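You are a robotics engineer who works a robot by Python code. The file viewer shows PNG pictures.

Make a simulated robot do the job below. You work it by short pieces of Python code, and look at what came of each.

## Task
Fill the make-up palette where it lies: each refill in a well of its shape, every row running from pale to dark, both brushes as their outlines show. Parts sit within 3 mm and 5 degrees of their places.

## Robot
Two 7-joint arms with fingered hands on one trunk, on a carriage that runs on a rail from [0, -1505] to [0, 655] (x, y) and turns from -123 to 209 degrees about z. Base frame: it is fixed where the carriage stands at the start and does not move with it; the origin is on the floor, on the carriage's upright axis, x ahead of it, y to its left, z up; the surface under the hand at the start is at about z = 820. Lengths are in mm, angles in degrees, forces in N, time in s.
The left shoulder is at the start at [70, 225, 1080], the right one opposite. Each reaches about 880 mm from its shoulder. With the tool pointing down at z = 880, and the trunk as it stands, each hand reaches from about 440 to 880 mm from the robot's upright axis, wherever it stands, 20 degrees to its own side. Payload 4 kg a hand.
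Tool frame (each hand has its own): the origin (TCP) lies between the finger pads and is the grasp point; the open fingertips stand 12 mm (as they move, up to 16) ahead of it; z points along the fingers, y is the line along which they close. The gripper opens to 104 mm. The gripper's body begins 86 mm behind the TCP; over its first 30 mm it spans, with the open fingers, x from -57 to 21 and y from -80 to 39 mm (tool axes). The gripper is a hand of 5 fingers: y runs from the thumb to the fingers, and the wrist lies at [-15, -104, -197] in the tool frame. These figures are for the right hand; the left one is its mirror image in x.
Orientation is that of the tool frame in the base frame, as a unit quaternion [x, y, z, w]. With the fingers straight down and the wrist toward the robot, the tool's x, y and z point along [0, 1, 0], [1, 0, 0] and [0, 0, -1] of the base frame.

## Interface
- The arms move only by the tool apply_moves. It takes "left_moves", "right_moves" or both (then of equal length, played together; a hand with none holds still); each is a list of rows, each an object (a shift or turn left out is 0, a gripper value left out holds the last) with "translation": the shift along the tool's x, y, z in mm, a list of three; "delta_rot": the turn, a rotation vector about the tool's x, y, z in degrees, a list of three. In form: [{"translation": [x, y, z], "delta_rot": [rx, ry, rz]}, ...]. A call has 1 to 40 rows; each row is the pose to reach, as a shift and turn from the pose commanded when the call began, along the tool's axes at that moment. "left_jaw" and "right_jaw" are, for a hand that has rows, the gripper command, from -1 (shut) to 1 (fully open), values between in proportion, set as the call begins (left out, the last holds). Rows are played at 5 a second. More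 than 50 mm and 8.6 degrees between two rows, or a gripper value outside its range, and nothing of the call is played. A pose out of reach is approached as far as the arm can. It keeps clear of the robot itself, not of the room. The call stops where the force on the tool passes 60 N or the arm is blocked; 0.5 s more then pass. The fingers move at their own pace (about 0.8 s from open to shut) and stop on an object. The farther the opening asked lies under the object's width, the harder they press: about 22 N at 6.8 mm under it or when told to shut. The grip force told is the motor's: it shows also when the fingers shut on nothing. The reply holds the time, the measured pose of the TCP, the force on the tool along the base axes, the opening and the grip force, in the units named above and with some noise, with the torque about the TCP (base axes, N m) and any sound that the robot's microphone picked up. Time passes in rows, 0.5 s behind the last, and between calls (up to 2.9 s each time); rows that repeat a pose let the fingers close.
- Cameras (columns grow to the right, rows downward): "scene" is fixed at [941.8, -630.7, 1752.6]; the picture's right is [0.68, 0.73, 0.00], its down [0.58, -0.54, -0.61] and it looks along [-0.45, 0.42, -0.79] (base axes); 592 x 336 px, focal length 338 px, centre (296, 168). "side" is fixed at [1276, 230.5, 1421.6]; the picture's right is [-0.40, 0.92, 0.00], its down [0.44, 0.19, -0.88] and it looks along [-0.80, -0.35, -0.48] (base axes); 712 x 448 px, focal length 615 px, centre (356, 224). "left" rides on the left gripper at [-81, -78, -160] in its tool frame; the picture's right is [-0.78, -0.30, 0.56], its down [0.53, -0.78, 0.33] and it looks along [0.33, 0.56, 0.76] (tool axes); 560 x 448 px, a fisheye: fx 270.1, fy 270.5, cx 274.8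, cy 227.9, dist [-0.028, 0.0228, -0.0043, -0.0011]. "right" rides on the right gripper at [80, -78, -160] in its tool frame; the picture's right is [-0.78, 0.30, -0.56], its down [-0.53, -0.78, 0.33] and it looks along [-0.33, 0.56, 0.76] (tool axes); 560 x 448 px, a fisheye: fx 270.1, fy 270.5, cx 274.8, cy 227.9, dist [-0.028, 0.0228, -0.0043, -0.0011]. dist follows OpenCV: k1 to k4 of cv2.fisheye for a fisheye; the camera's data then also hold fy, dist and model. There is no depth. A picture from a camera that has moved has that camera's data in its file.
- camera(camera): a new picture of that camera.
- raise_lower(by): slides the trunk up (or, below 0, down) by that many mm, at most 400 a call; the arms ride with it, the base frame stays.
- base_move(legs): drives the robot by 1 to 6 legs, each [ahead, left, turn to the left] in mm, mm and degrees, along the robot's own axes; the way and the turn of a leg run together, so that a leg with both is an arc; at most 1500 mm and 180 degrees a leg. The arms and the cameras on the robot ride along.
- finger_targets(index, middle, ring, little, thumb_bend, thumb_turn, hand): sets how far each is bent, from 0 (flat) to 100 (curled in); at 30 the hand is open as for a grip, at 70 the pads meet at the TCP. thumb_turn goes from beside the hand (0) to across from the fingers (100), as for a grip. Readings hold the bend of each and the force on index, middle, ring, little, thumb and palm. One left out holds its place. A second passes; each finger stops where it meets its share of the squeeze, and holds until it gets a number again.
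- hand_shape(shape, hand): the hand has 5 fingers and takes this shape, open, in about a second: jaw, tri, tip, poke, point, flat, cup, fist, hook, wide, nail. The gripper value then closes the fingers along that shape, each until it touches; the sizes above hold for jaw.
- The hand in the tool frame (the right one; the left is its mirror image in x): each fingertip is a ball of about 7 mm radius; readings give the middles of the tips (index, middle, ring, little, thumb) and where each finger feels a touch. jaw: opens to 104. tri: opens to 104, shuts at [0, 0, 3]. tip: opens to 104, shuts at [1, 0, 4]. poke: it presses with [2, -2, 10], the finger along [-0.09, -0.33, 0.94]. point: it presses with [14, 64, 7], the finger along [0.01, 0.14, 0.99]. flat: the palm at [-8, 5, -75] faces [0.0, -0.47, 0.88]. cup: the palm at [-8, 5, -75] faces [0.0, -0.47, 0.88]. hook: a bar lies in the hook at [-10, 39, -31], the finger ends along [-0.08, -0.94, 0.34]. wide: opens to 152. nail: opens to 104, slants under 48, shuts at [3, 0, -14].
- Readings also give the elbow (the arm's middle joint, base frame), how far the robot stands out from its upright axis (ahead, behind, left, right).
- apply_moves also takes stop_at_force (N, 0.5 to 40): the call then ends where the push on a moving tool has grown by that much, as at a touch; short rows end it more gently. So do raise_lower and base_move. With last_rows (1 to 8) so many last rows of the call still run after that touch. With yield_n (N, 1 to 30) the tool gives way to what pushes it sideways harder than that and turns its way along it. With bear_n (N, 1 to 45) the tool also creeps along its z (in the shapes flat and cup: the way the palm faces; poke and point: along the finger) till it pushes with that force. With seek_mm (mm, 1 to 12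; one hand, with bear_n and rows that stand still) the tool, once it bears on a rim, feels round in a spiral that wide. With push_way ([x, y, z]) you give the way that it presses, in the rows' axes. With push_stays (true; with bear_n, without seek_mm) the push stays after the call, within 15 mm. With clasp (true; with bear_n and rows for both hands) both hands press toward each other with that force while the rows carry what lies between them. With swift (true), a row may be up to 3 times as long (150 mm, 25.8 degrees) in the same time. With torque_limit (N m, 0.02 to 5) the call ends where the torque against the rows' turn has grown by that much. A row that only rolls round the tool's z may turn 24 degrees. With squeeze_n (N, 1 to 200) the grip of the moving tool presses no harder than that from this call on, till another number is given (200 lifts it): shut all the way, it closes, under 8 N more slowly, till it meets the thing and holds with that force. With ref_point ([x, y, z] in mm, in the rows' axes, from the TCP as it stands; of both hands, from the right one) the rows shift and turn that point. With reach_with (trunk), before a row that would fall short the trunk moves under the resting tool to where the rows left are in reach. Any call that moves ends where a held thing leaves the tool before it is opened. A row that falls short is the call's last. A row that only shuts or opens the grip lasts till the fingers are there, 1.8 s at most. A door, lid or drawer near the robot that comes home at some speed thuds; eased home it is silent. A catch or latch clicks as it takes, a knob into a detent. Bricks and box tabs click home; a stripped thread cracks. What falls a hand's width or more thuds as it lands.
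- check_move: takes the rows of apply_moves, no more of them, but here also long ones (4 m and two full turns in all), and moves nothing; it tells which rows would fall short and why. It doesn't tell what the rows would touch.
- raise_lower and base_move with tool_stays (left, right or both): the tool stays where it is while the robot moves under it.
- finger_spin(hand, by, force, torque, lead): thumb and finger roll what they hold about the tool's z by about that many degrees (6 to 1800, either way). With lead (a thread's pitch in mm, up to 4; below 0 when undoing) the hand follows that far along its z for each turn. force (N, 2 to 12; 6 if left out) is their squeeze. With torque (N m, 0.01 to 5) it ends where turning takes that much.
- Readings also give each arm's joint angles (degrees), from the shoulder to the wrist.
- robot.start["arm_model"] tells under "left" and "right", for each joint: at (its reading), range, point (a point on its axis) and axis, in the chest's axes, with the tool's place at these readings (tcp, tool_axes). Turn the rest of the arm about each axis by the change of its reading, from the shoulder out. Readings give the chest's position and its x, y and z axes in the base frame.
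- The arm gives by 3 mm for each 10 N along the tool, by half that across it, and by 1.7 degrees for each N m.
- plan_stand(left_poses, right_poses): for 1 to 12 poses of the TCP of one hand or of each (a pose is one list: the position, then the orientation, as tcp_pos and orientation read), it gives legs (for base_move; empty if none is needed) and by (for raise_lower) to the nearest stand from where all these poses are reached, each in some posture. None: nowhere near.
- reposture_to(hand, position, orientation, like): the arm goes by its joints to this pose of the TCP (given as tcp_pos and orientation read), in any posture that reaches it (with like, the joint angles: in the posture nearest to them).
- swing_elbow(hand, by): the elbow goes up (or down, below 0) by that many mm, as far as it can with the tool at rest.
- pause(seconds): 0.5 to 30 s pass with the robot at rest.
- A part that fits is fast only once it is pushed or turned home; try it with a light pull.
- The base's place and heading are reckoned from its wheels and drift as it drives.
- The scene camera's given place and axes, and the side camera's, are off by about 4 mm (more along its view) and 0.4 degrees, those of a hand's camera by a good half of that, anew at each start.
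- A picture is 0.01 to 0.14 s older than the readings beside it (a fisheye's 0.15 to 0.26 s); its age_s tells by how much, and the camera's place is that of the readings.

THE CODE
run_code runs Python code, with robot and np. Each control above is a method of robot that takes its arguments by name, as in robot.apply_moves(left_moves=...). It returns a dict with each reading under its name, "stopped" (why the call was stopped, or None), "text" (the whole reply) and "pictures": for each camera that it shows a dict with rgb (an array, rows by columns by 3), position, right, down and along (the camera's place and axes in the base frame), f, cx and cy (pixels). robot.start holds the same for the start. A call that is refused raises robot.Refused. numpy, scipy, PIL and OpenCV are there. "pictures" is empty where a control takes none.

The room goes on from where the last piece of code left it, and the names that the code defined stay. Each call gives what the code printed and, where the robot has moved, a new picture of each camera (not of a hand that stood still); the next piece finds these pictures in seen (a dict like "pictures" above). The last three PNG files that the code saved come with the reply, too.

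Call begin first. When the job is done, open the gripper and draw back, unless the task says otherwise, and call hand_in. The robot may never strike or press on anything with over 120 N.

Request:
begin()

```text
The code runs in /workdir/runs/start0.
time_s: 0.0
left_tcp_pos: [527.7, 272.6, 1060.9]
left_orientation: [0.708, 0.706, 0.0, 0.0]
left_ft_force: [-0.4, 0.6, 0.4]
left_torque: [-0.02, 0.0, 0.0]
left_opening: 103.5
left_grasp_force: 0.0
left_shape: jaw
left_bend: [30.0, 30.0, 30.0, 30.0, 30.0, 97.0]
left_finger forces: [0.0, 0.1, 0.0, 0.0, 0.2, 0.0]
left_fingertips: [[-7.0, 57.4, 3.2], [11.0, 58.6, 3.9], [28.1, 60.0, 0.0], [42.6, 56.7, -18.6], [0.3, -59.1, 2.7]]
left_joint angles: [70.4, 45.1, -27.4, 112.4, 59.3, -115.2, 39.1]
left_elbow: [308.2, 457.1, 1014.4]
right_tcp_pos: [489.9, -177.4, 1066.7]
right_orientation: [0.707, 0.708, 0.0, 0.0]
right_ft_force: [-0.6, -0.5, 0.3]
right_torque: [0.01, 0.0, 0.0]
right_opening: 103.5
right_grasp_force: 0.1
right_shape: jaw
right_bend: [30.0, 30.0, 30.0, 30.0, 30.0, 97.0]
right_finger forces: [0.0, 0.0, 0.0, 0.0, 0.0, 0.1]
right_fingertips: [[6.4, 58.2, 3.0], [-10.7, 58.9, 3.6], [-27.7, 58.6, 0.0], [-43.3, 56.9, -19.3], [-0.5, -59.0, 1.2]]
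right_joint angles: [88.8, 44.4, -51.8, 119.6, -109.5, 110.2, -117.3]
right_elbow: [323.1, -452.5, 1088.6]
trunk travel left (down, up): [-575.0, 365.0]
robot x, y, heading: [-1.3, -0.9, -0.3]
stands out: [603.0, 228.0, 875.0, 1725.0]
chest position: [0.1, 0.2, 1079.9]
chest axes: [[1.0, 0.0, 0.0], [0.0, 1.0, 0.0], [0.0, 0.0, 1.0]]
at 0 s; pictures: scene, right, left, side
```

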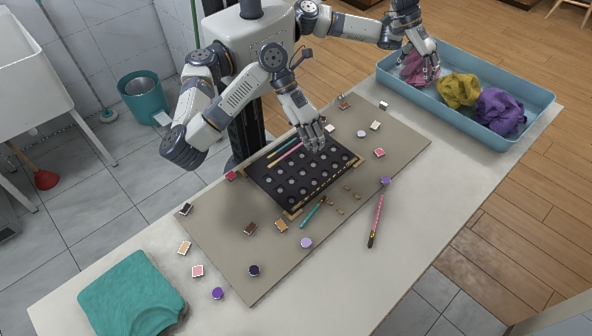

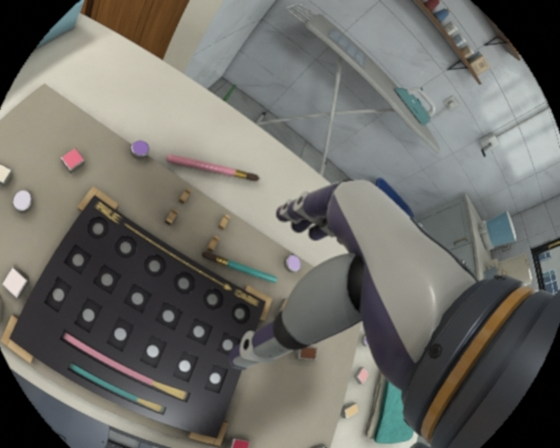

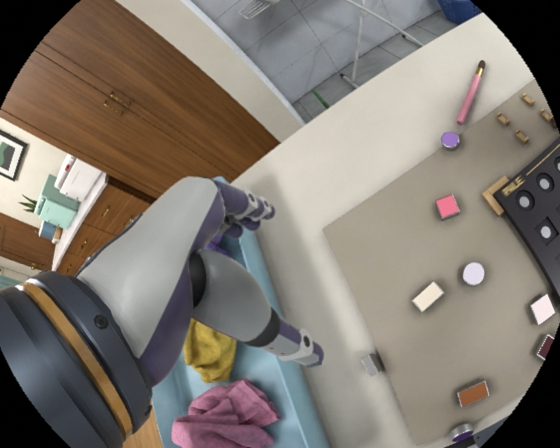

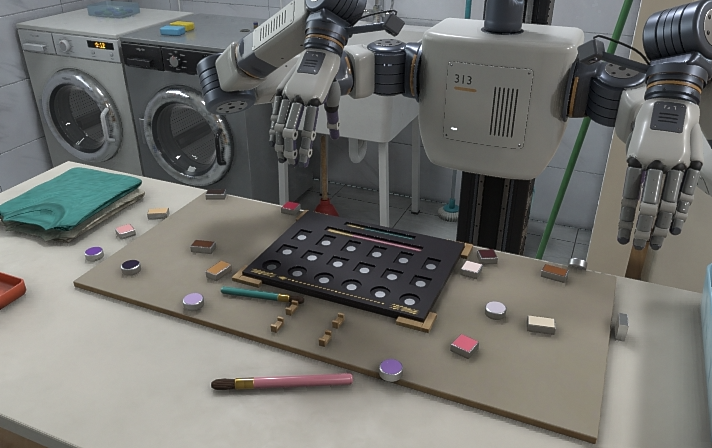

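```python
from PIL import Image
import cv2, json, time
S=robot.start
print(S.keys())
for k,v in S['pictures'].items():
    print(k,{a:(b if a!='rgb' else b.shape) for a,b in v.items()})
print(S['arm_model'])
def up(rgb,s,name,box=None):
    im=Image.fromarray(np.asarray(rgb).astype(np.uint8))
    if box: im=im.crop(box)
    im=im.resize((int(im.width*s),int(im.height*s)),Image.BICUBIC); im.save(name)
up(S['pictures']['side']['rgb'],2.6,'a.png',(50,170,680,448))
up(S['pictures']['scene']['rgb'],5,'b.png',(150,70,450,320))
up(S['pictures']['right']['rgb'],3.5,'c.png',(0,90,400,448))
```

```text
dict_keys(['stopped', 'text', 'time_s', 'left_tcp_pos', 'left_orientation', 'left_ft_force', 'left_torque', 'left_opening', 'left_grasp_force', 'left_shape', 'left_bend', 'left_finger forces', 'left_fingertips', 'left_joint angles', 'left_elbow', 'right_tcp_pos', 'right_orientation', 'right_ft_force', 'right_torque', 'right_opening', 'right_grasp_force', 'right_shape', 'right_bend', 'right_finger forces', 'right_fingertips', 'right_joint angles', 'right_elbow', 'trunk travel left (down, up)', 'robot x, y, heading', 'stands out', 'chest position', 'chest axes', 'pictures', 'arm_model'])
scene {'position': array([ 941.8, -630.7, 1752.6]), 'right': array([0.682 , 0.7314, 0.    ]), 'down': array([ 0.5802, -0.541 , -0.6088]), 'along': array([-0.4453,  0.4152, -0.7933]), 'f': 337.8, 'cx': 296.0, 'cy': 168.0, 'age_s': 0.05, 'rgb': (336, 592, 3)}
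right {'position': array([ 411.6,  -96.3, 1227.4]), 'right': array([ 0.2967, -0.7761,  0.5564]), 'down': array([-0.7758, -0.5357, -0.3336]), 'along': array([ 0.5569, -0.3327, -0.7611]), 'f': 270.1, 'cx': 274.8, 'cy': 227.9, 'fy': 270.5, 'dist': array([-0.028 ,  0.0228, -0.0043, -0.0011]), 'model': 'fisheye', 'age_s': 0.201, 'rgb': (448, 560, 3)}
left {'position': array([ 449.8,  192.2, 1221.9]), 'right': array([-0.2953, -0.7766, -0.5564]), 'down': array([-0.7778,  0.5337, -0.3321]), 'along': array([ 0.5549,  0.3347, -0.7616]), 'f': 270.1, 'cx': 274.8, 'cy': 227.9, 'fy': 270.5, 'dist': array([-0.028 ,  0.0228, -0.0043, -0.0011]), 'model': 'fisheye', 'age_s': 0.239, 'rgb': (448, 560, 3)}
side {'position': array([1276. ,  230.5, 1421.6]), 'right': array([-0.4031,  0.9152,  0.    ]), 'down': array([ 0.4403,  0.1939, -0.8767]), 'along': array([-0.8023, -0.3534, -0.4811]), 'f': 615.4, 'cx': 356.0, 'cy': 224.0, 'age_s': 0.04, 'rgb': (448, 712, 3)}
{'left': {'at': [70.39, 45.06, -27.43, 112.44, 59.27, -115.17, 39.14], 'range': [[-66.0, 170.0], [-23.0, 147.0], [-147.0, 147.0], [2.0, 144.0], [-164.0, 164.0], [-115.0, 115.0], [-172.0, 172.0]], 'point': [[70.0, 155.0, 0.0], [70.0, 225.0, 0.0], [137.9, 297.2, -24.2], [308.3, 459.1, -66.1], [356.5, 411.3, 13.1], [422.9, 287.0, 179.0], [456.0, 287.0, 135.0]], 'axis': [[0.0, -1.0, 0.0], [0.3356, 0.0, 0.942], [-0.6654, -0.7078, 0.2371], [0.4371, -0.627, -0.6448], [-0.3053, 0.571, -0.7621], [-0.5038, -0.776, -0.3796], [-0.6015, -0.0002, 0.7988]], 'slides': [False, False, False, False, False, False, False], 'tcp': [527.3, 272.1, -18.3], 'tool_axes': [[-0.0006, 1.0, -0.0002], [1.0, 0.0006, -0.0004], [-0.0004, -0.0002, -1.0]]}, 'right': {'at': [88.76, 44.35, -51.78, 119.63, -109.46, 110.23, -117.29], 'range': [[-66.0, 170.0], [-23.0, 147.0],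 [-147.0, 147.0], [2.0, 144.0], [-164.0, 164.0], [-115.0, 115.0], [-172.0, 172.0]], 'point': [[70.0, -155.0, 0.0], [70.0, -225.0, 0.0], [142.9, -296.3, -1.6], [324.3, -451.5, 6.9], [356.2, -372.7, 67.4], [385.6, -191.2, 183.8], [418.7, -191.2, 139.9]], 'axis': [[0.0, -1.0, 0.0], [-0.0216, 0.0, -0.9998], [0.7149, -0.6991, -0.0154], [-0.4154, -0.4424, 0.7948], [0.1355, 0.8339, 0.535], [-0.7097, 0.4584, -0.5349], [0.6019, 0.0, -0.7986]], 'slides': [False, False, False, False, False, False, False], 'tcp': [490.1, -176.2, -13.4], 'tool_axes': [[-0.0001, 1.0, -0.0001], [1.0, 0.0001, 0.0001], [0.0001, -0.0001, -1.0]]}}
at 0 s; pictures: a.png, b.png, c.png
```

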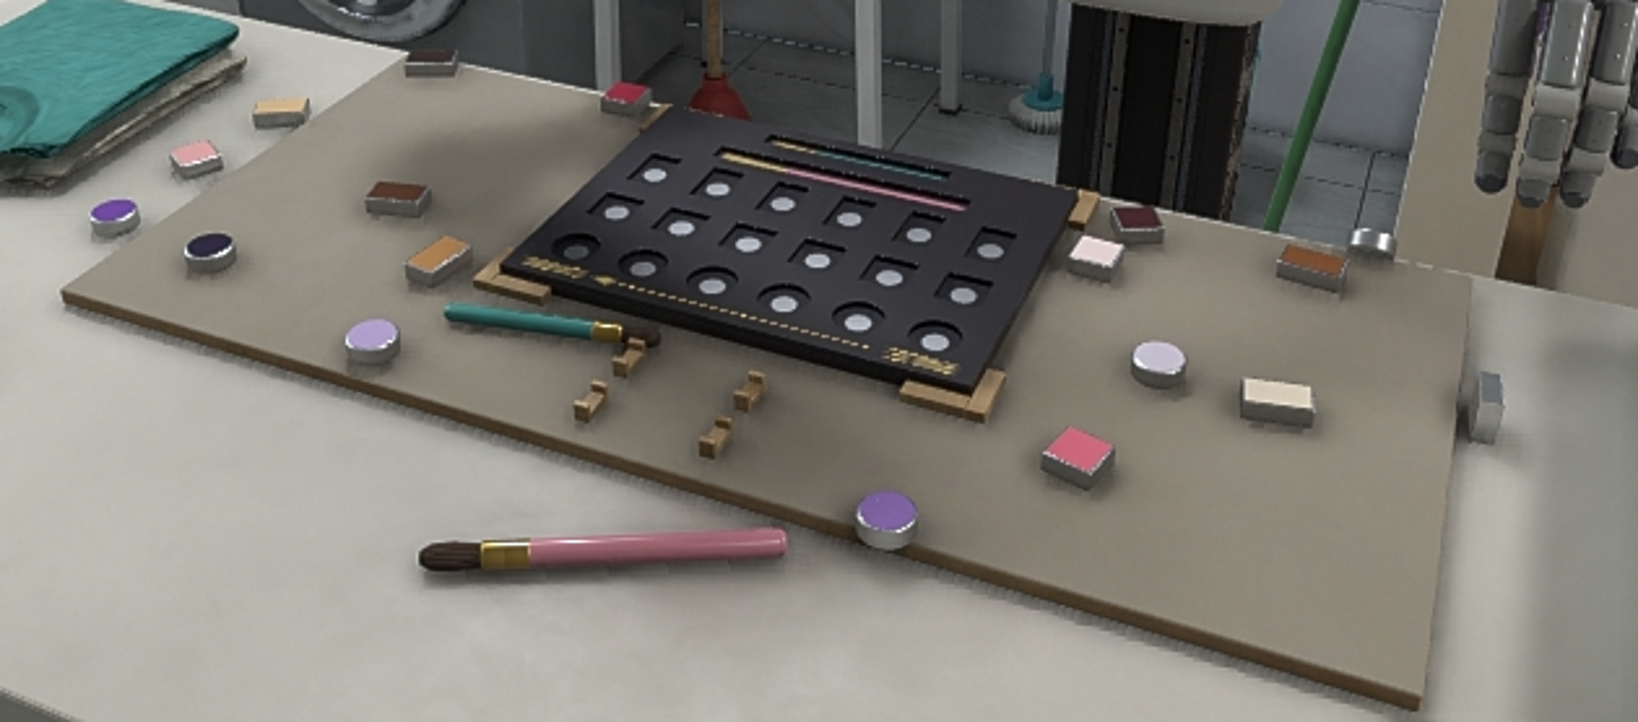

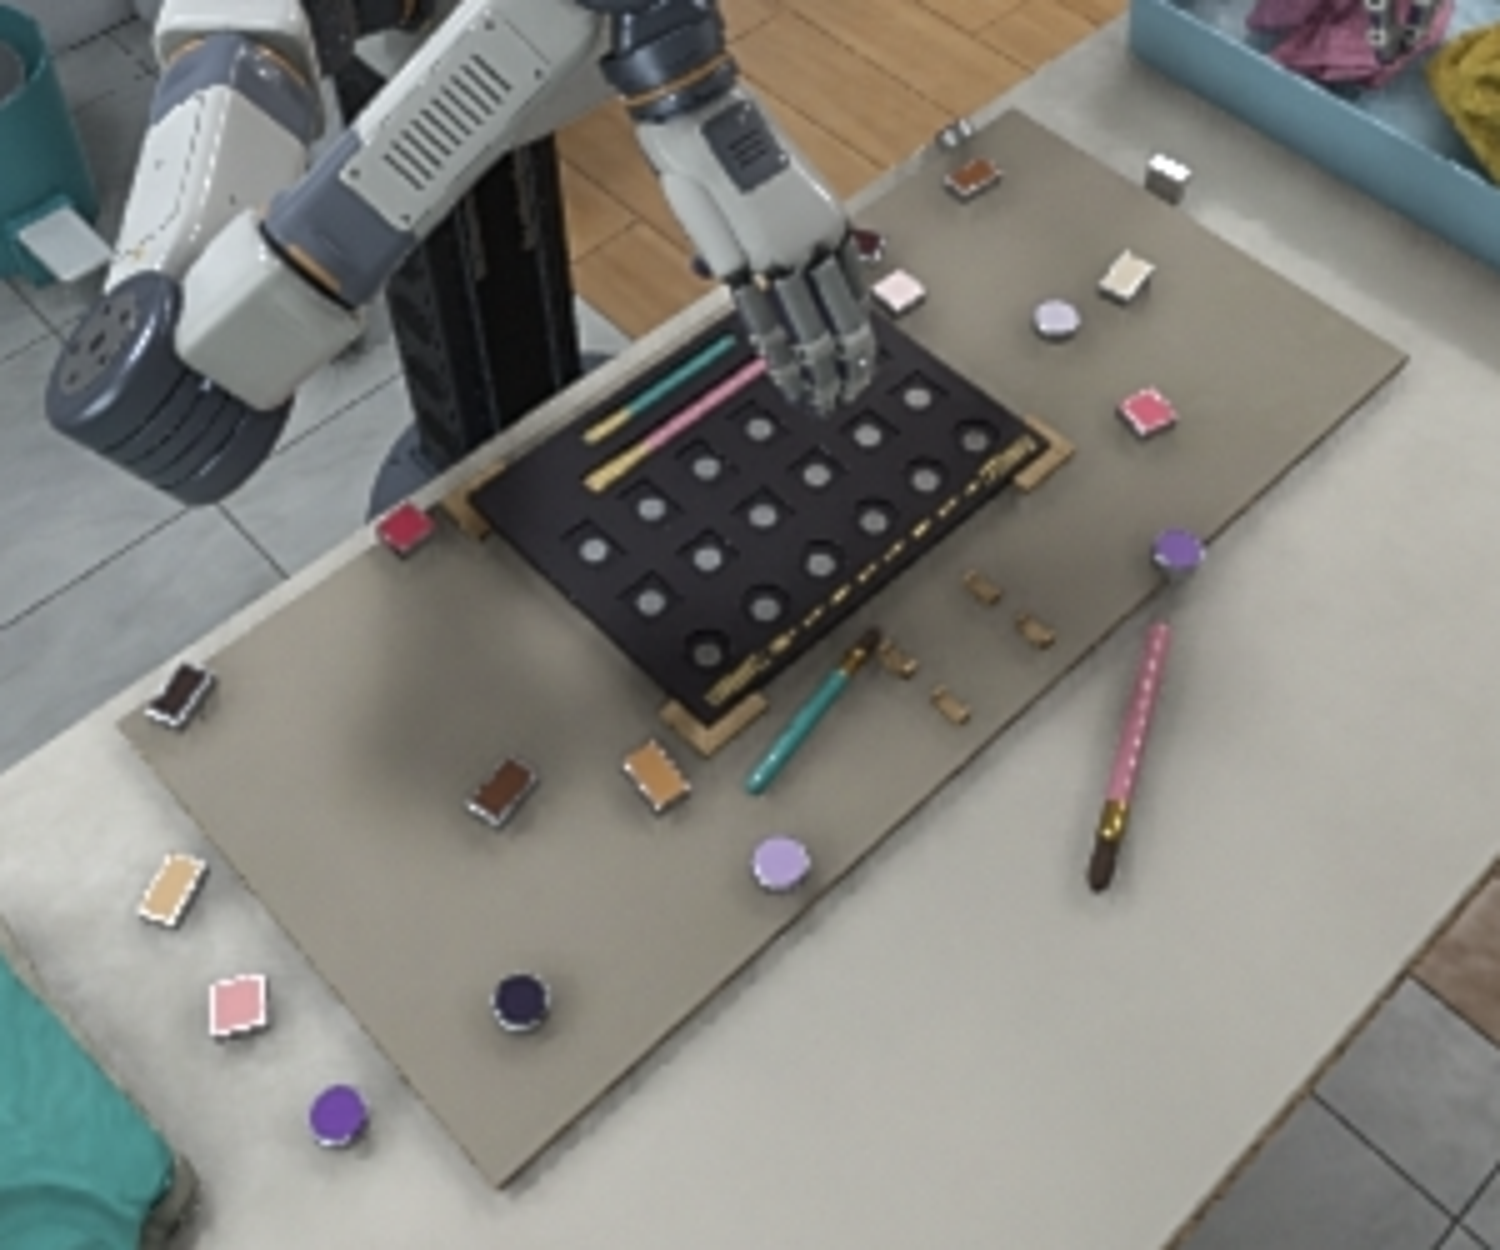

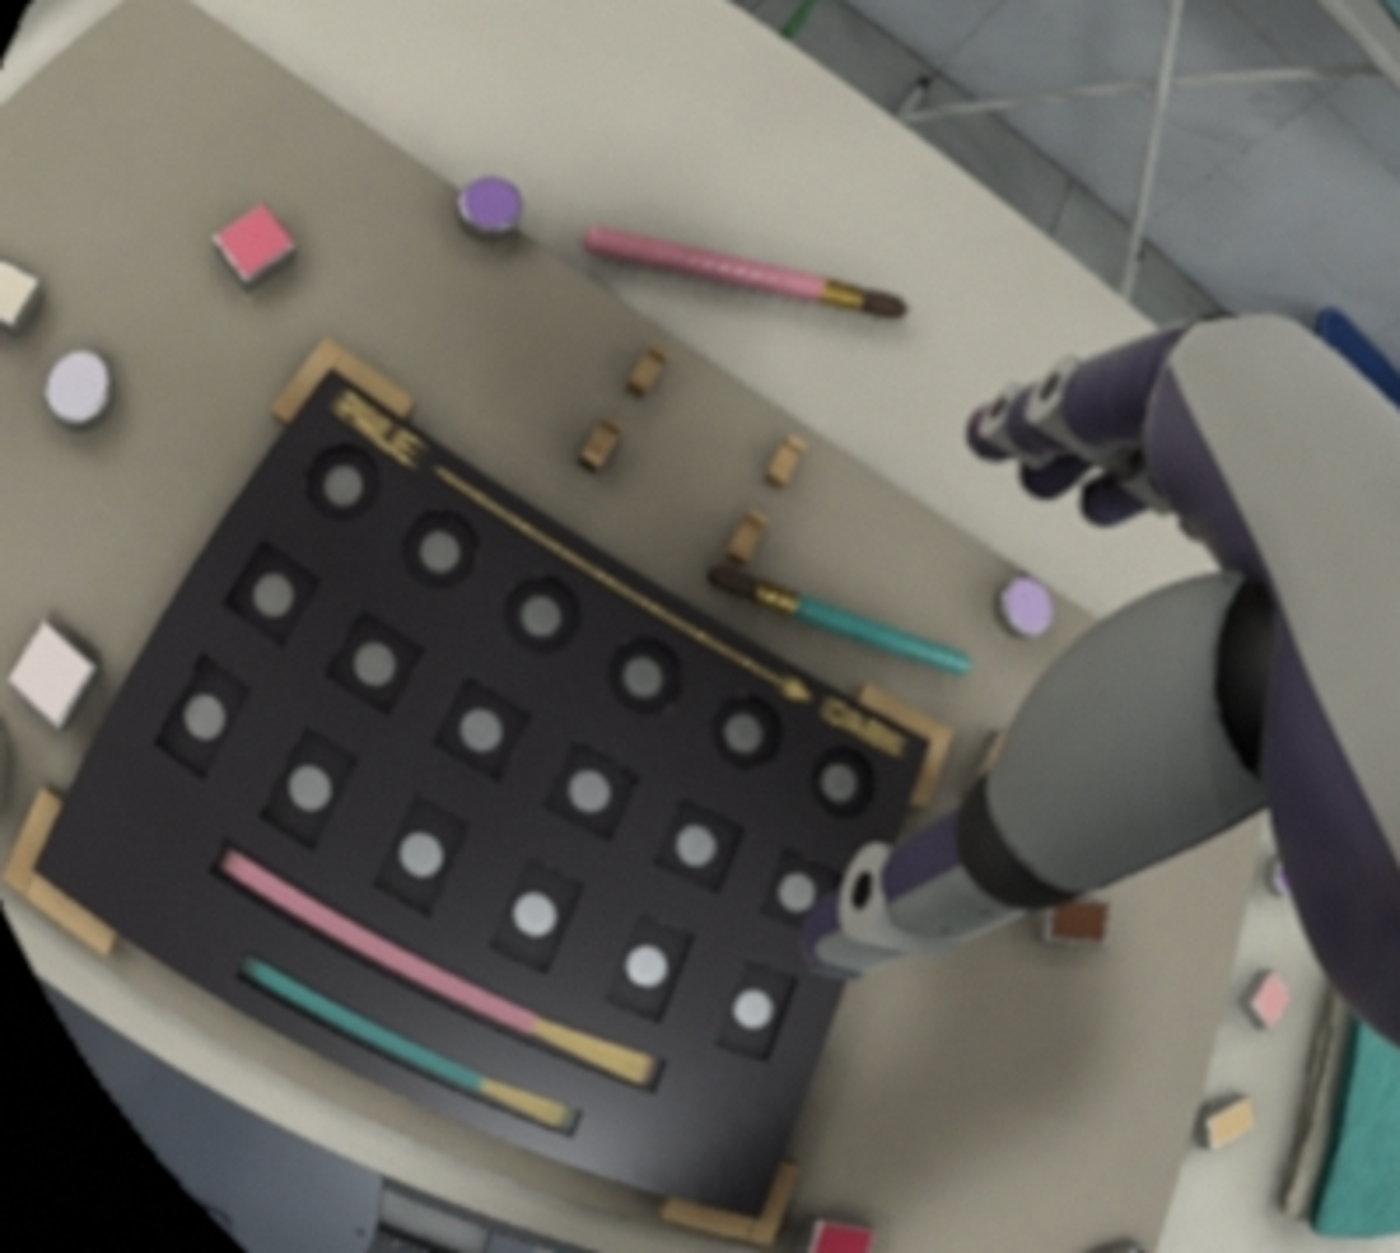

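```python
from scipy.spatial.transform import Rotation as Rot
from PIL import ImageDraw
def camR(c): return np.array([c['right'],c['down'],c['along']],float)
def proj(c,P):
    P=np.asarray(P,float); X=(P-np.asarray(c['position']))@camR(c).T
    if c.get('model')=='fisheye':
        r=np.hypot(X[...,0],X[...,1]); th=np.arctan2(r,X[...,2]); k=c['dist']
        td=th*(1+k[0]*th**2+k[1]*th**4+k[2]*th**6+k[3]*th**8)
        s=td/np.maximum(r,1e-9)
        return np.stack([c['f']*X[...,0]*s+c['cx'],c['fy']*X[...,1]*s+c['cy']],-1)
    return np.stack([c['f']*X[...,0]/X[...,2]+c['cx'],c['f']*X[...,1]/X[...,2]+c['cy']],-1)
def ray(c,uv):
    uv=np.asarray(uv,float)
    x=(uv[...,0]-c['cx'])/c['f']; y=(uv[...,1]-c['cy'])/c.get('fy',c['f'])
    if c.get('model')=='fisheye':
        td=np.hypot(x,y); th=td.copy(); k=c['dist']
        for i in range(20):
            th=td/(1+k[0]*th**2+k[1]*th**4+k[2]*th**6+k[3]*th**8)
        s=np.sin(th)/np.maximum(td,1e-9)
        d=np.stack([x*s,y*s,np.cos(th)],-1)
    else:
        d=np.stack([x,y,np.ones_like(x)],-1); d/=np.linalg.norm(d,axis=-1,keepdims=True)
    return d@camR(c)
def hit(c,uv,z):
    d=ray(c,uv); p=np.asarray(c['position'],float)
    t=(z-p[2])/d[...,2]
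    return p+d*t[...,None] if np.ndim(t) else p+d*t
def tri(obs):
    A=np.zeros((3,3));b=np.zeros(3)
    for c,uv in obs:
        d=ray(c,uv);M=np.eye(3)-np.outer(d,d);A+=M;b+=M@np.asarray(c['position'])
    P=np.linalg.solve(A,b)
    return P,[np.round(proj(c,P)-np.array(uv),1) for c,uv in obs]
def ortho(c,z,x0,x1,y0,y1,s,name=None,grid=50,gain=1.0,gamma=1.0):
    # picture: up=+x, left=+y
    xs=x1-(np.arange(int((x1-x0)*s))+0.5)/s; ys=y1-(np.arange(int((y1-y0)*s))+0.5)/s
    X,Y=np.meshgrid(xs,ys,indexing='ij'); P=np.stack([X,Y,np.full_like(X,z)],-1)
    uv=proj(c,P).astype(np.float32)
    im=cv2.remap(np.asarray(c['rgb']).astype(np.uint8),uv[...,0],uv[...,1],cv2.INTER_CUBIC)
    if gain!=1 or gamma!=1: im=np.clip(255*(im/255.*gain)**gamma,0,255).astype(np.uint8)
    if name:
        I=Image.fromarray(im); D=ImageDraw.Draw(I)
        if grid:
            for x in np.arange(np.ceil(x0/grid)*grid,x1,grid):
                D.text((2,(x1-x)*s-10),str(int(x)),fill=(255,255,0))
                for y in np.arange(np.ceil(y0/grid)*grid,y1,grid):
                    u,v=(y1-y)*s,(x1-x)*s
                    D.line([u-3,v,u+3,v],fill=(0,255,255));D.line([u,v-3,u,v+3],fill=(0,255,255))
            for y in np.arange(np.ceil(y0/grid)*grid,y1,grid): D.text(((y1-y)*s+2,2),str(int(y)),fill=(255,255,0))
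        I.save(name)
    return im
P0=S['pictures']
ortho(P0['side'],835,250,800,-620,350,1.6,'a.png')
ortho(P0['right'],835,250,800,-620,350,1.6,'b.png')
ortho(P0['left'],835,250,800,-620,350,1.6,'c.png')
print(tri([(P0['side'],(464.5,343)),(P0['right'],(72.5,159)),(P0['left'],(447,206)),(P0['scene'],(379.3,152))]))
print(tri([(P0['side'],(495.5,308)),(P0['right'],(22,200)),(P0['left'],(473,273)),(P0['scene'],(361.3,133.5))]))
print(tri([(P0['side'],(409.5,301.5)),(P0['right'],(98,228)),(P0['left'],(525,201)),(P0['scene'],(345,157.5))]))
```

```text
(array([581.54419334,  96.20299818, 850.12903421]), [array([ 1.4, -0.6]), array([ 0.4, -2.5]), array([-0.4,  0.5]), array([-1.3,  0.8])])
(array([481.58077882, 117.91100235, 850.64263282]), [array([ 0.9, -0.6]), array([ 0.1, -3. ]), array([-0.2,  0.7]), array([-1.2,  0.8])])
(array([517.23224345,  -9.43681127, 850.56845217]), [array([ 1.3, -1.2]), array([ 0.1, -2.1]), array([-0.7,  0.2]), array([-1.1,  0.8])])
at 0 s; pictures: a.png, b.png, c.png
```

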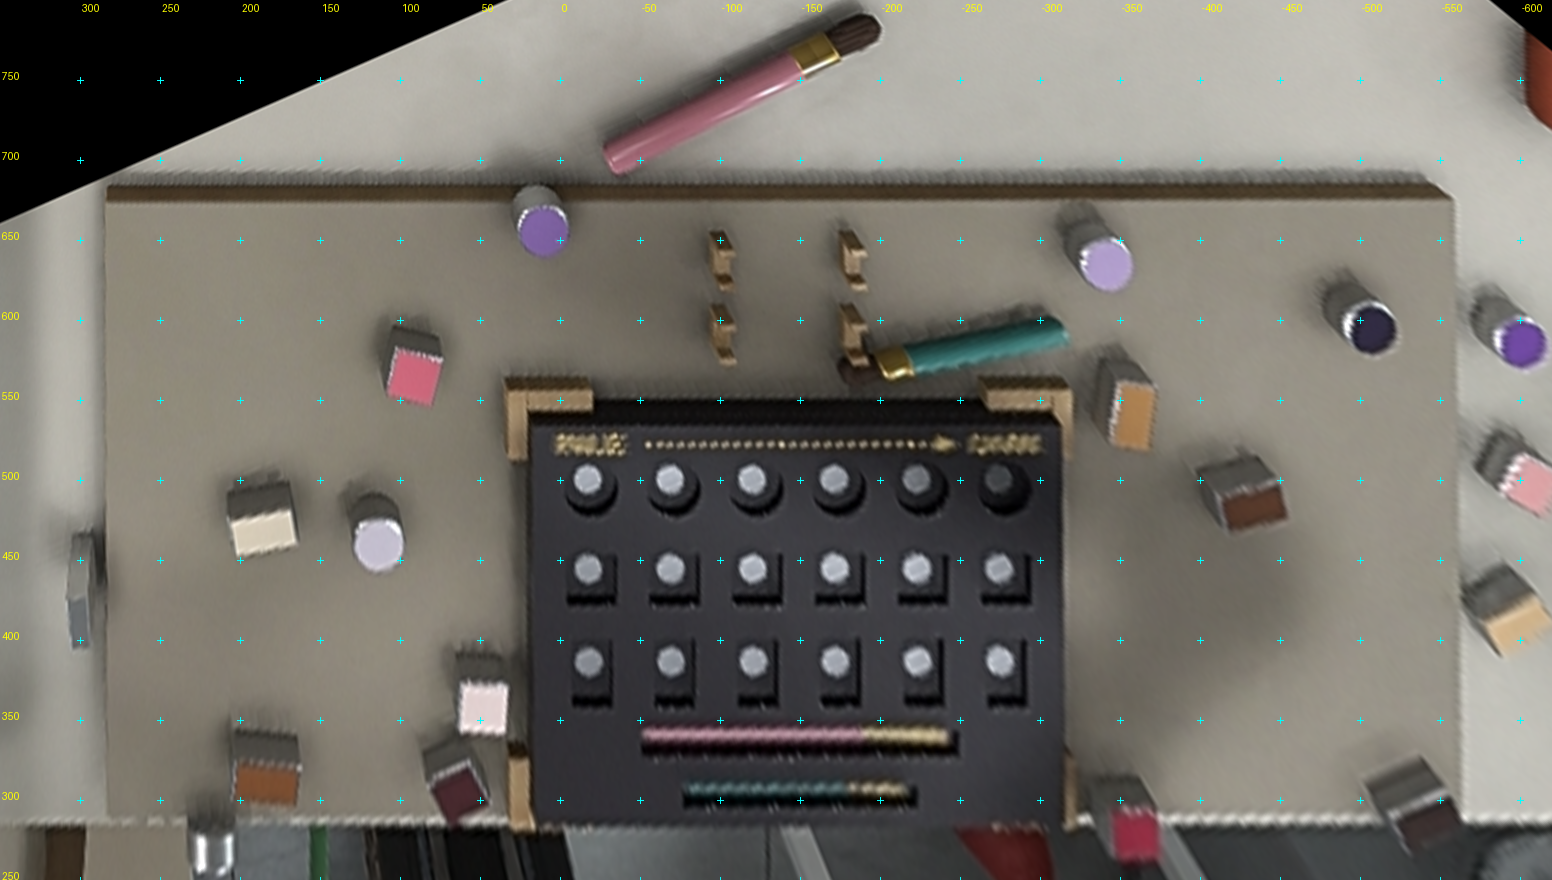

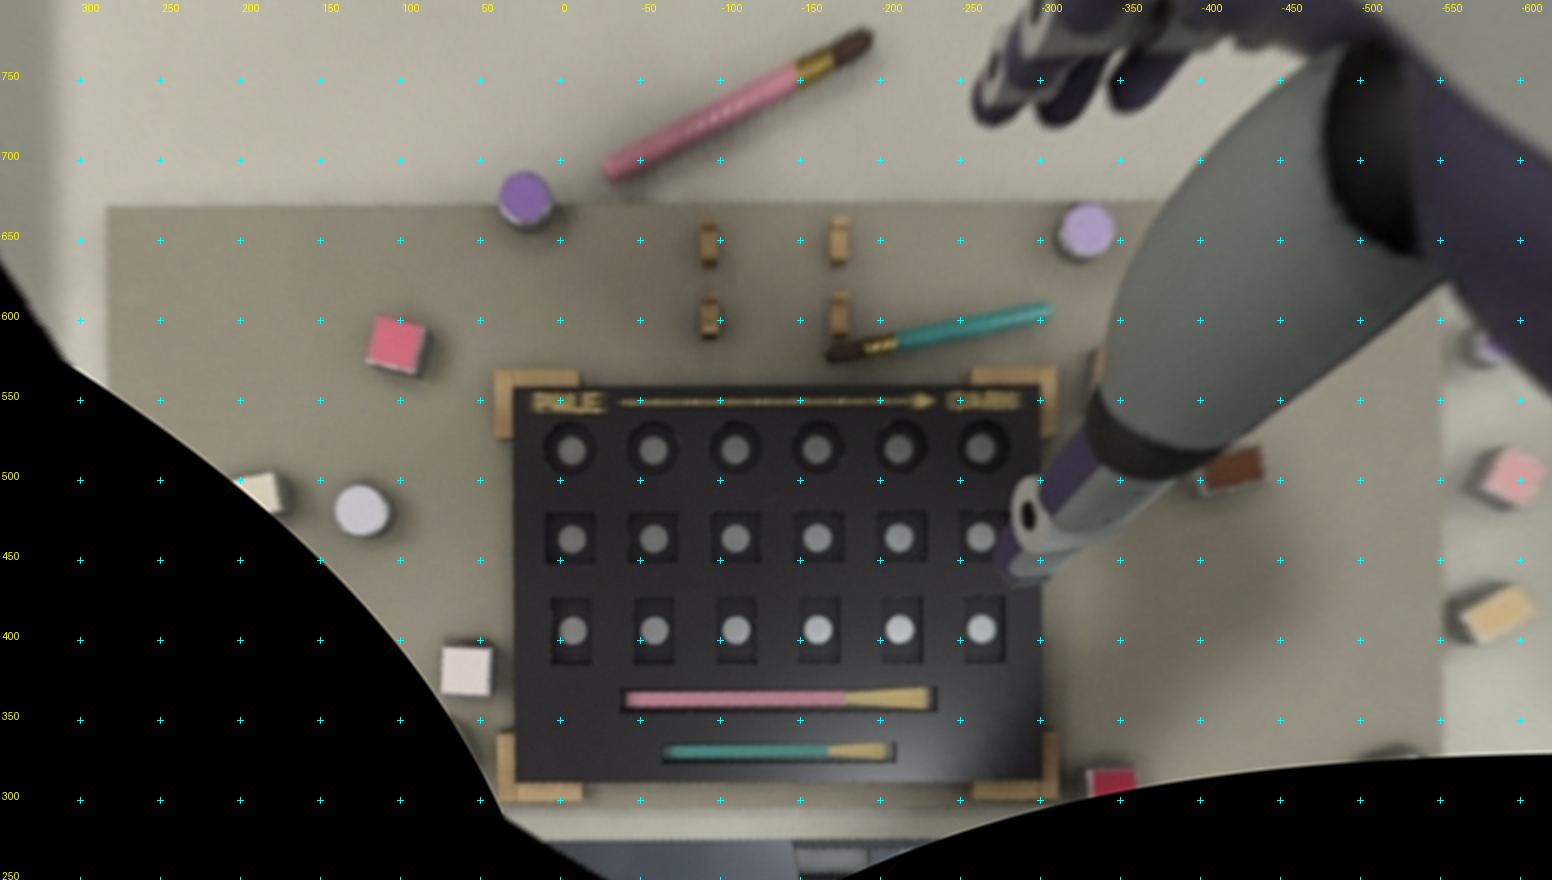

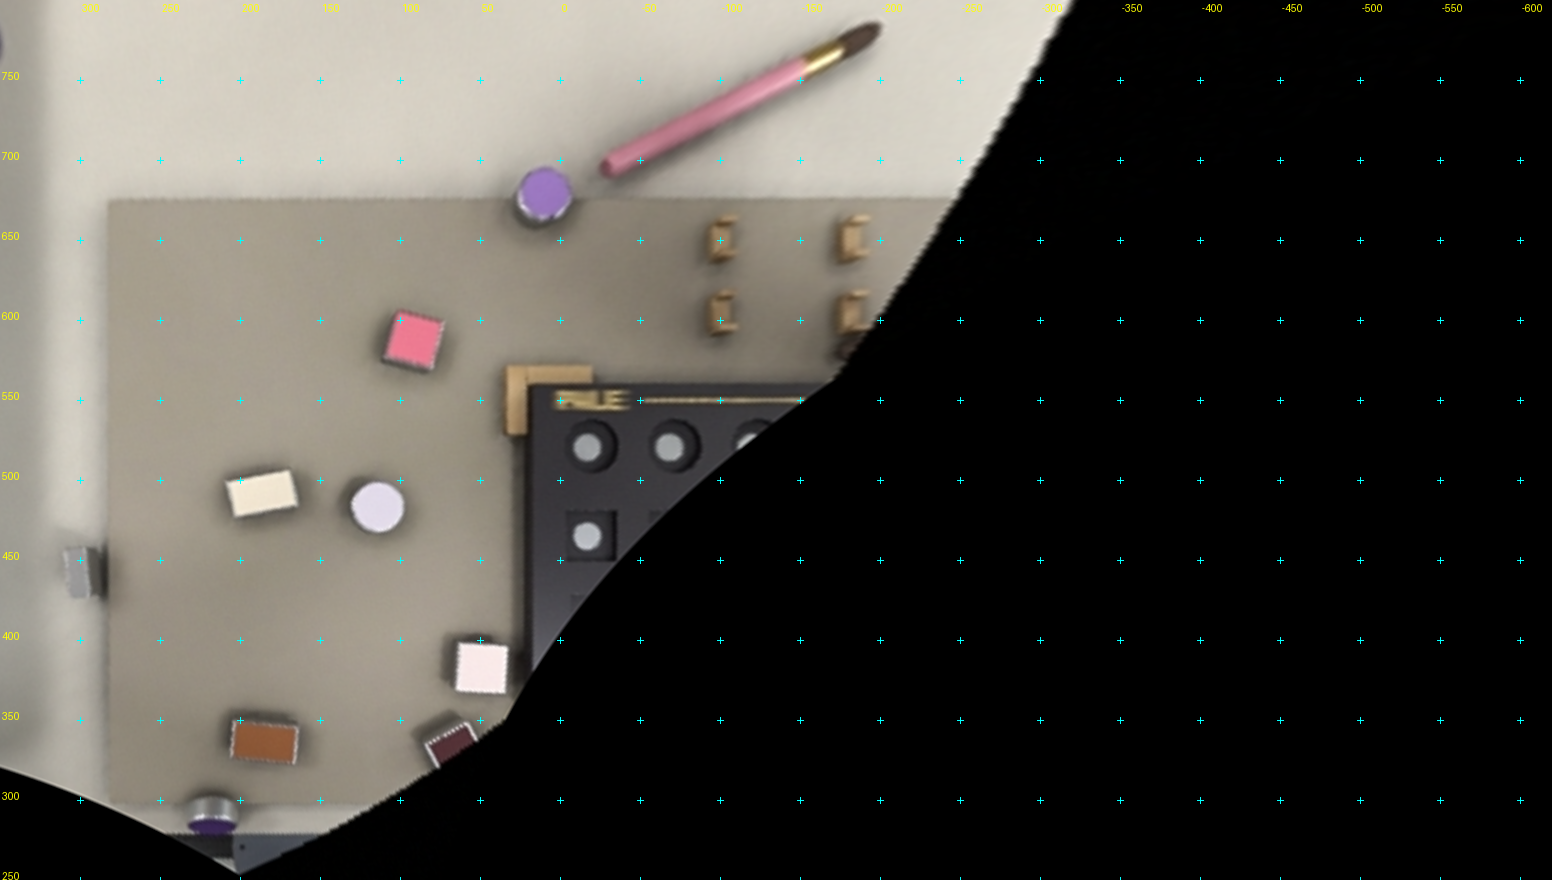

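```python
from scipy.optimize import least_squares
AM=S['arm_model']
def fk(h,q,chest=(0,0,1080),Rc=np.eye(3),allpts=False):
    m=AM[h]; R=np.eye(3); t=np.zeros(3); pts=[]
    for i in range(7):
        p=np.array(m['point'][i]); a=np.array(m['axis'][i]); a=a/np.linalg.norm(a)
        pts.append(R@p+t)
        Ri=Rot.from_rotvec(a*np.radians(q[i]-m['at'][i])).as_matrix()
        t=t+R@(p-Ri@p); R=R@Ri
    P=R@np.array(m['tcp'])+t; Rt=R@np.array(m['tool_axes']).T
    if allpts: return Rc@P+np.array(chest),Rc@Rt,[Rc@p+np.array(chest) for p in pts]
    return Rc@P+np.array(chest),Rc@Rt
R0=np.array([[0,1,0],[1,0,0],[0,0,-1.]]).T
def Rdown(yaw):  # yaw: direction of tool y (thumb->fingers) in the base xy plane
    return Rot.from_euler('z',yaw,degrees=True).as_matrix()@R0
def ik(h,P,R,q0,chest=(0,0,1080),Rc=np.eye(3),w=0.02):
    rg=np.array(AM[h]['range']); mid=rg.mean(1); half=(rg[:,1]-rg[:,0])/2
    def f(q):
        p,r=fk(h,q,chest,Rc)
        return np.r_[p-P,np.degrees(Rot.from_matrix(r@R.T).as_rotvec())*3,w*20*((q-mid)/half)**3]
    s=least_squares(f,np.clip(q0,rg[:,0]+.5,rg[:,1]-.5),bounds=(rg[:,0],rg[:,1]),max_nfev=80)
    e=f(s.x)[:6]
    return s.x,np.linalg.norm(e),np.min(np.minimum(s.x-rg[:,0],rg[:,1]-s.x))
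np.set_printoptions(suppress=True,precision=1,linewidth=160)
for h in ['left','right']:
    print(fk(h,S[h+'_joint angles']))
for cz in [1080,1230,1380]:
  for P in [(520,-140,850),(330,-140,850),(320,-520,850),(600,-590,850)]:
    out=[]
    for yaw in [-90,-45,0,45,90,135]:
        q,e,mg=ik('right',np.array(P),Rdown(yaw),np.array(S['right_joint angles']),(0,0,cz))
        out.append((yaw,round(e),round(mg)))
    print(cz,P,out)
```

```text
(array([ 527.2,  272.6, 1061.8]), array([[-0.,  1., -0.],
       [ 1.,  0., -0.],
       [-0., -0., -1.]]))
(array([ 490.4, -176.6, 1066.9]), array([[ 0.,  1.,  0.],
       [ 1., -0.,  0.],
       [ 0.,  0., -1.]]))
1080 (520, -140, 850) [(-90, 0, 17), (-45, 0, 20), (0, 0, 22), (45, 0, 12), (90, 73, 0), (135, 97, 0)]
1080 (330, -140, 850) [(-90, 0, 13), (-45, 7, 0), (0, 45, 0), (45, 27, 0), (90, 37, 0), (135, 108, 0)]
1080 (320, -520, 850) [(-90, 0, 12), (-45, 0, 8), (0, 6, 0), (45, 0, 10), (90, 0, 0), (135, 301, 0)]
1080 (600, -590, 850) [(-90, 0, 28), (-45, 0, 41), (0, 22, 0), (45, 120, 0), (90, 64, 0), (135, 130, 0)]
1230 (520, -140, 850) [(-90, 0, 18), (-45, 0, 26), (0, 0, 12), (45, 0, 22), (90, 52, 0), (135, 92, 0)]
1230 (330, -140, 850) [(-90, 0, 17), (-45, 0, 10), (0, 1, 0), (45, 0, 5), (90, 12, 0), (135, 90, 0)]
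1230 (320, -520, 850) [(-90, 0, 22), (-45, 0, 1), (0, 0, 25), (45, 0, 19), (90, 0, 0), (135, 125, 0)]
1230 (600, -590, 850) [(-90, 0, 41), (-45, 0, 34), (0, 22, 0), (45, 7, 0), (90, 56, 0), (135, 117, 0)]
1380 (520, -140, 850) [(-90, 0, 18), (-45, 0, 20), (0, 0, 0), (45, 0, 25), (90, 9, 0), (135, 74, 0)]
1380 (330, -140, 850) [(-90, 0, 13), (-45, 0, 13), (0, 25, 0), (45, 0, 0), (90, 0, 4), (135, 67, 0)]
1380 (320, -520, 850) [(-90, 0, 13), (-45, 12, 0), (0, 0, 20), (45, 0, 0), (90, 32, 0), (135, 76, 0)]
1380 (600, -590, 850) [(-90, 4, 5), (-45, 0, 37), (0, 34, 0), (45, 44, 2), (90, 82, 0), (135, 124, 0)]
at 0 s; pictures: none, as the robot has not moved
```

```python
last={'r':S}
def pose_of(r,h): return np.array(r[h+'_tcp_pos'],float),Rot.from_quat(r[h+'_orientation']).as_matrix()
def rd():
    r=robot.pause(seconds=0.5); last['r']=r; return r
def avgpose(h,n=3):
    rs=[rd() for i in range(n)]
    return np.mean([r[h+'_tcp_pos'] for r in rs],0),Rot.from_quat([r[h+'_orientation'] for r in rs]).mean().as_matrix()
def mkrows(Pc,Rc,way,step=40,astep=7.5):
    rows=[];Pp,Rp=Pc,Rc
    for P,R in way:
        P=np.array(P,float); R=Rp if R is None else R
        rv=Rot.from_matrix(Rp.T@R).as_rotvec()
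        n=int(max(1,np.ceil(np.linalg.norm(P-Pp)/step),np.ceil(np.degrees(np.linalg.norm(rv))/astep)))
        for i in range(1,n+1):
            Pi=Pp+(P-Pp)*i/n; Ri=Rp@Rot.from_rotvec(rv*i/n).as_matrix()
            rows.append({'translation':[float(v) for v in Rc.T@(Pi-Pc)],'delta_rot':[float(v) for v in np.degrees(Rot.from_matrix(Rc.T@Ri).as_rotvec())]})
        Pp,Rp=P,R
    return rows
def chk(h,way):
    Pc,Rc=pose_of(last['r'],h)
    r=robot.check_move(**{h+'_moves':mkrows(Pc,Rc,way,step=3000,astep=100)})
    return r['text']
rs=[rd() for i in range(8)]
print(rs[-1]['text'])
print(np.array([r['right_tcp_pos']+r['left_tcp_pos'] for r in rs]))
print([r['right_orientation'] for r in rs])
c=robot.camera(camera='right'); print(c.keys()); print(c['text'])
for P,yaw in [((480,-140,950),0),((480,-140,860),0),((330,-140,860),0),((460,-140,860),45),((460,-140,860),-45),((460,-140,860),-90),((460,-140,860),90)]:
    print(P,yaw,chk('right',[(P,Rdown(yaw))]))
```

```text
time_s: 4.1
left_tcp_pos: [527.7, 272.6, 1060.9]
left_orientation: [0.708, 0.706, 0.0, 0.0]
left_ft_force: [-0.1, 0.6, 0.1]
left_mean force: [0.05, -0.16, 0.57]
left_torque: [0.03, -0.03, 0.02]
left_opening: 103.5
left_grasp_force: 0.0
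left_shape: jaw
left_bend: [30.0, 30.0, 30.0, 30.0, 30.0, 97.0]
left_finger forces: [0.1, 0.0, 0.0, 0.0, 0.1, 0.0]
left_fingertips: [[-7.0, 57.4, 3.2], [11.0, 58.6, 3.9], [28.1, 60.0, 0.0], [42.6, 56.7, -18.6], [0.3, -59.1, 2.7]]
left_joint angles: [70.4, 45.1, -27.4, 112.4, 59.3, -115.2, 39.1]
left_elbow: [308.2, 457.1, 1014.4]
right_tcp_pos: [489.9, -177.4, 1066.7]
right_orientation: [0.707, 0.708, 0.0, 0.0]
right_ft_force: [-0.5, 0.2, -0.3]
right_mean force: [0.28, -0.12, 0.07]
right_torque: [0.01, 0.0, 0.03]
right_opening: 103.5
right_grasp_force: 0.1
right_shape: jaw
right_bend: [30.0, 30.0, 30.0, 30.0, 30.0, 97.0]
right_finger forces: [0.1, 0.1, 0.1, 0.0, 0.0, 0.2]
right_fingertips: [[6.4, 58.2, 3.0], [-10.7, 58.9, 3.6], [-27.7, 58.6, 0.0], [-43.3, 56.9, -19.3], [-0.5, -59.0, 1.2]]
right_joint angles: [88.8, 44.4, -51.8, 119.6, -109.5, 110.2, -117.3]
right_elbow: [323.1, -452.5, 1088.6]
trunk travel left (down, up): [-575.0, 365.0]
robot x, y, heading: [-1.3, -0.9, -0.3]
stands out: [603.0, 228.0, 875.0, 1725.0]
chest position: [0.1, 0.2, 1079.9]
chest axes: [[1.0, 0.0, 0.0], [0.0, 1.0, 0.0], [0.0, 0.0, 1.0]]
[[ 489.9 -177.4 1066.7  527.7  272.7 1060.9]
 [ 489.9 -177.4 1066.7  527.7  272.6 1060.9]
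 [ 489.9 -177.4 1066.7  527.7  272.6 1060.9]
 [ 489.9 -177.4 1066.7  527.7  272.6 1060.9]
 [ 489.9 -177.4 1066.7  527.7  272.6 1060.9]
 [ 489.9 -177.4 1066.7  527.7  272.6 1060.9]
 [ 489.9 -177.4 1066.7  527.7  272.6 1060.9]
 [ 489.9 -177.4 1066.7  527.7  272.6 1060.9]]
[[0.707, 0.708, 0.0, 0.0], [0.707, 0.708, 0.0, 0.0], [0.707, 0.708, 0.0, 0.0], [0.707, 0.708, 0.0, 0.0], [0.707, 0.708, 0.0, 0.0], [0.707, 0.708, 0.0, 0.0], [0.707, 0.708, 0.0, 0.0], [0.707, 0.708, 0.0, 0.0]]
dict_keys(['stopped', 'text', 'taken', 'pictures'])
taken
(480, -140, 950) 0 every row is in reach
right fingertips at the last pose, as now bent (base frame): [[538.0, -133.0, 947.0], [539.0, -150.0, 946.0], [539.0, -167.0, 950.0], [537.0, -182.0, 969.0], [421.0, -139.0, 948.0]]
(480, -140, 860) 0 every row is in reach
right fingertips at the last pose, as now bent (base frame): [[538.0, -133.0, 857.0], [539.0, -150.0, 856.0], [539.0, -167.0, 860.0], [537.0, -182.0, 879.0], [421.0, -139.0, 858.0]]
(330, -140, 860) 0 right hand would fall short: row 1 (row 1: joint 4 at its end (1 is at the shoulder); short by 116.0 mm and 0.0 degrees; the last pose is in reach with the trunk moved by 150.0 mm; with reach_with the robot looks for a place from which the rows are in reach)
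right fingertips at the last pose, as now bent (base frame): [[388.0, -133.0, 857.0], [389.0, -150.0, 856.0], [389.0, -167.0, 860.0], [387.0, -182.0, 879.0], [271.0, -139.0, 858.0]]
(460, -140, 860) 45 every row is in reach
right fingertips at the last pose, as now bent (base frame): [[497.0, -94.0, 857.0], [510.0, -105.0, 856.0], [522.0, -117.0, 860.0], [531.0, -129.0, 879.0], [419.0, -180.0, 858.0]]
(460, -140, 860) -45 every row is in reach
right fingertips at the last pose, as now bent (base frame): [[506.0, -176.0, 857.0], [494.0, -188.0, 856.0], [482.0, -200.0, 860.0], [470.0, -210.0, 879.0], [419.0, -97.0, 858.0]]
(460, -140, 860) -90 every row is in reach
right fingertips at the last pose, as now bent (base frame): [[466.0, -197.0, 857.0], [449.0, -198.0, 856.0], [432.0, -198.0, 860.0], [417.0, -196.0, 879.0], [460.0, -80.0, 858.0]]
(460, -140, 860) 90 right hand would fall short: row 1 (row 1: joint 7 at its end (1 is at the shoulder); short by 83.0 mm and 36.0 degrees; another posture of the arm reaches the last pose; with reach_with the robot looks for a place from which the rows are in reach)
right fingertips at the last pose, as now bent (base frame): [[454.0, -81.0, 857.0], [471.0, -80.0, 856.0], [488.0, -80.0, 860.0], [503.0, -82.0, 879.0], [460.0, -198.0, 858.0]]
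at 4 s; pictures: scene, side
```

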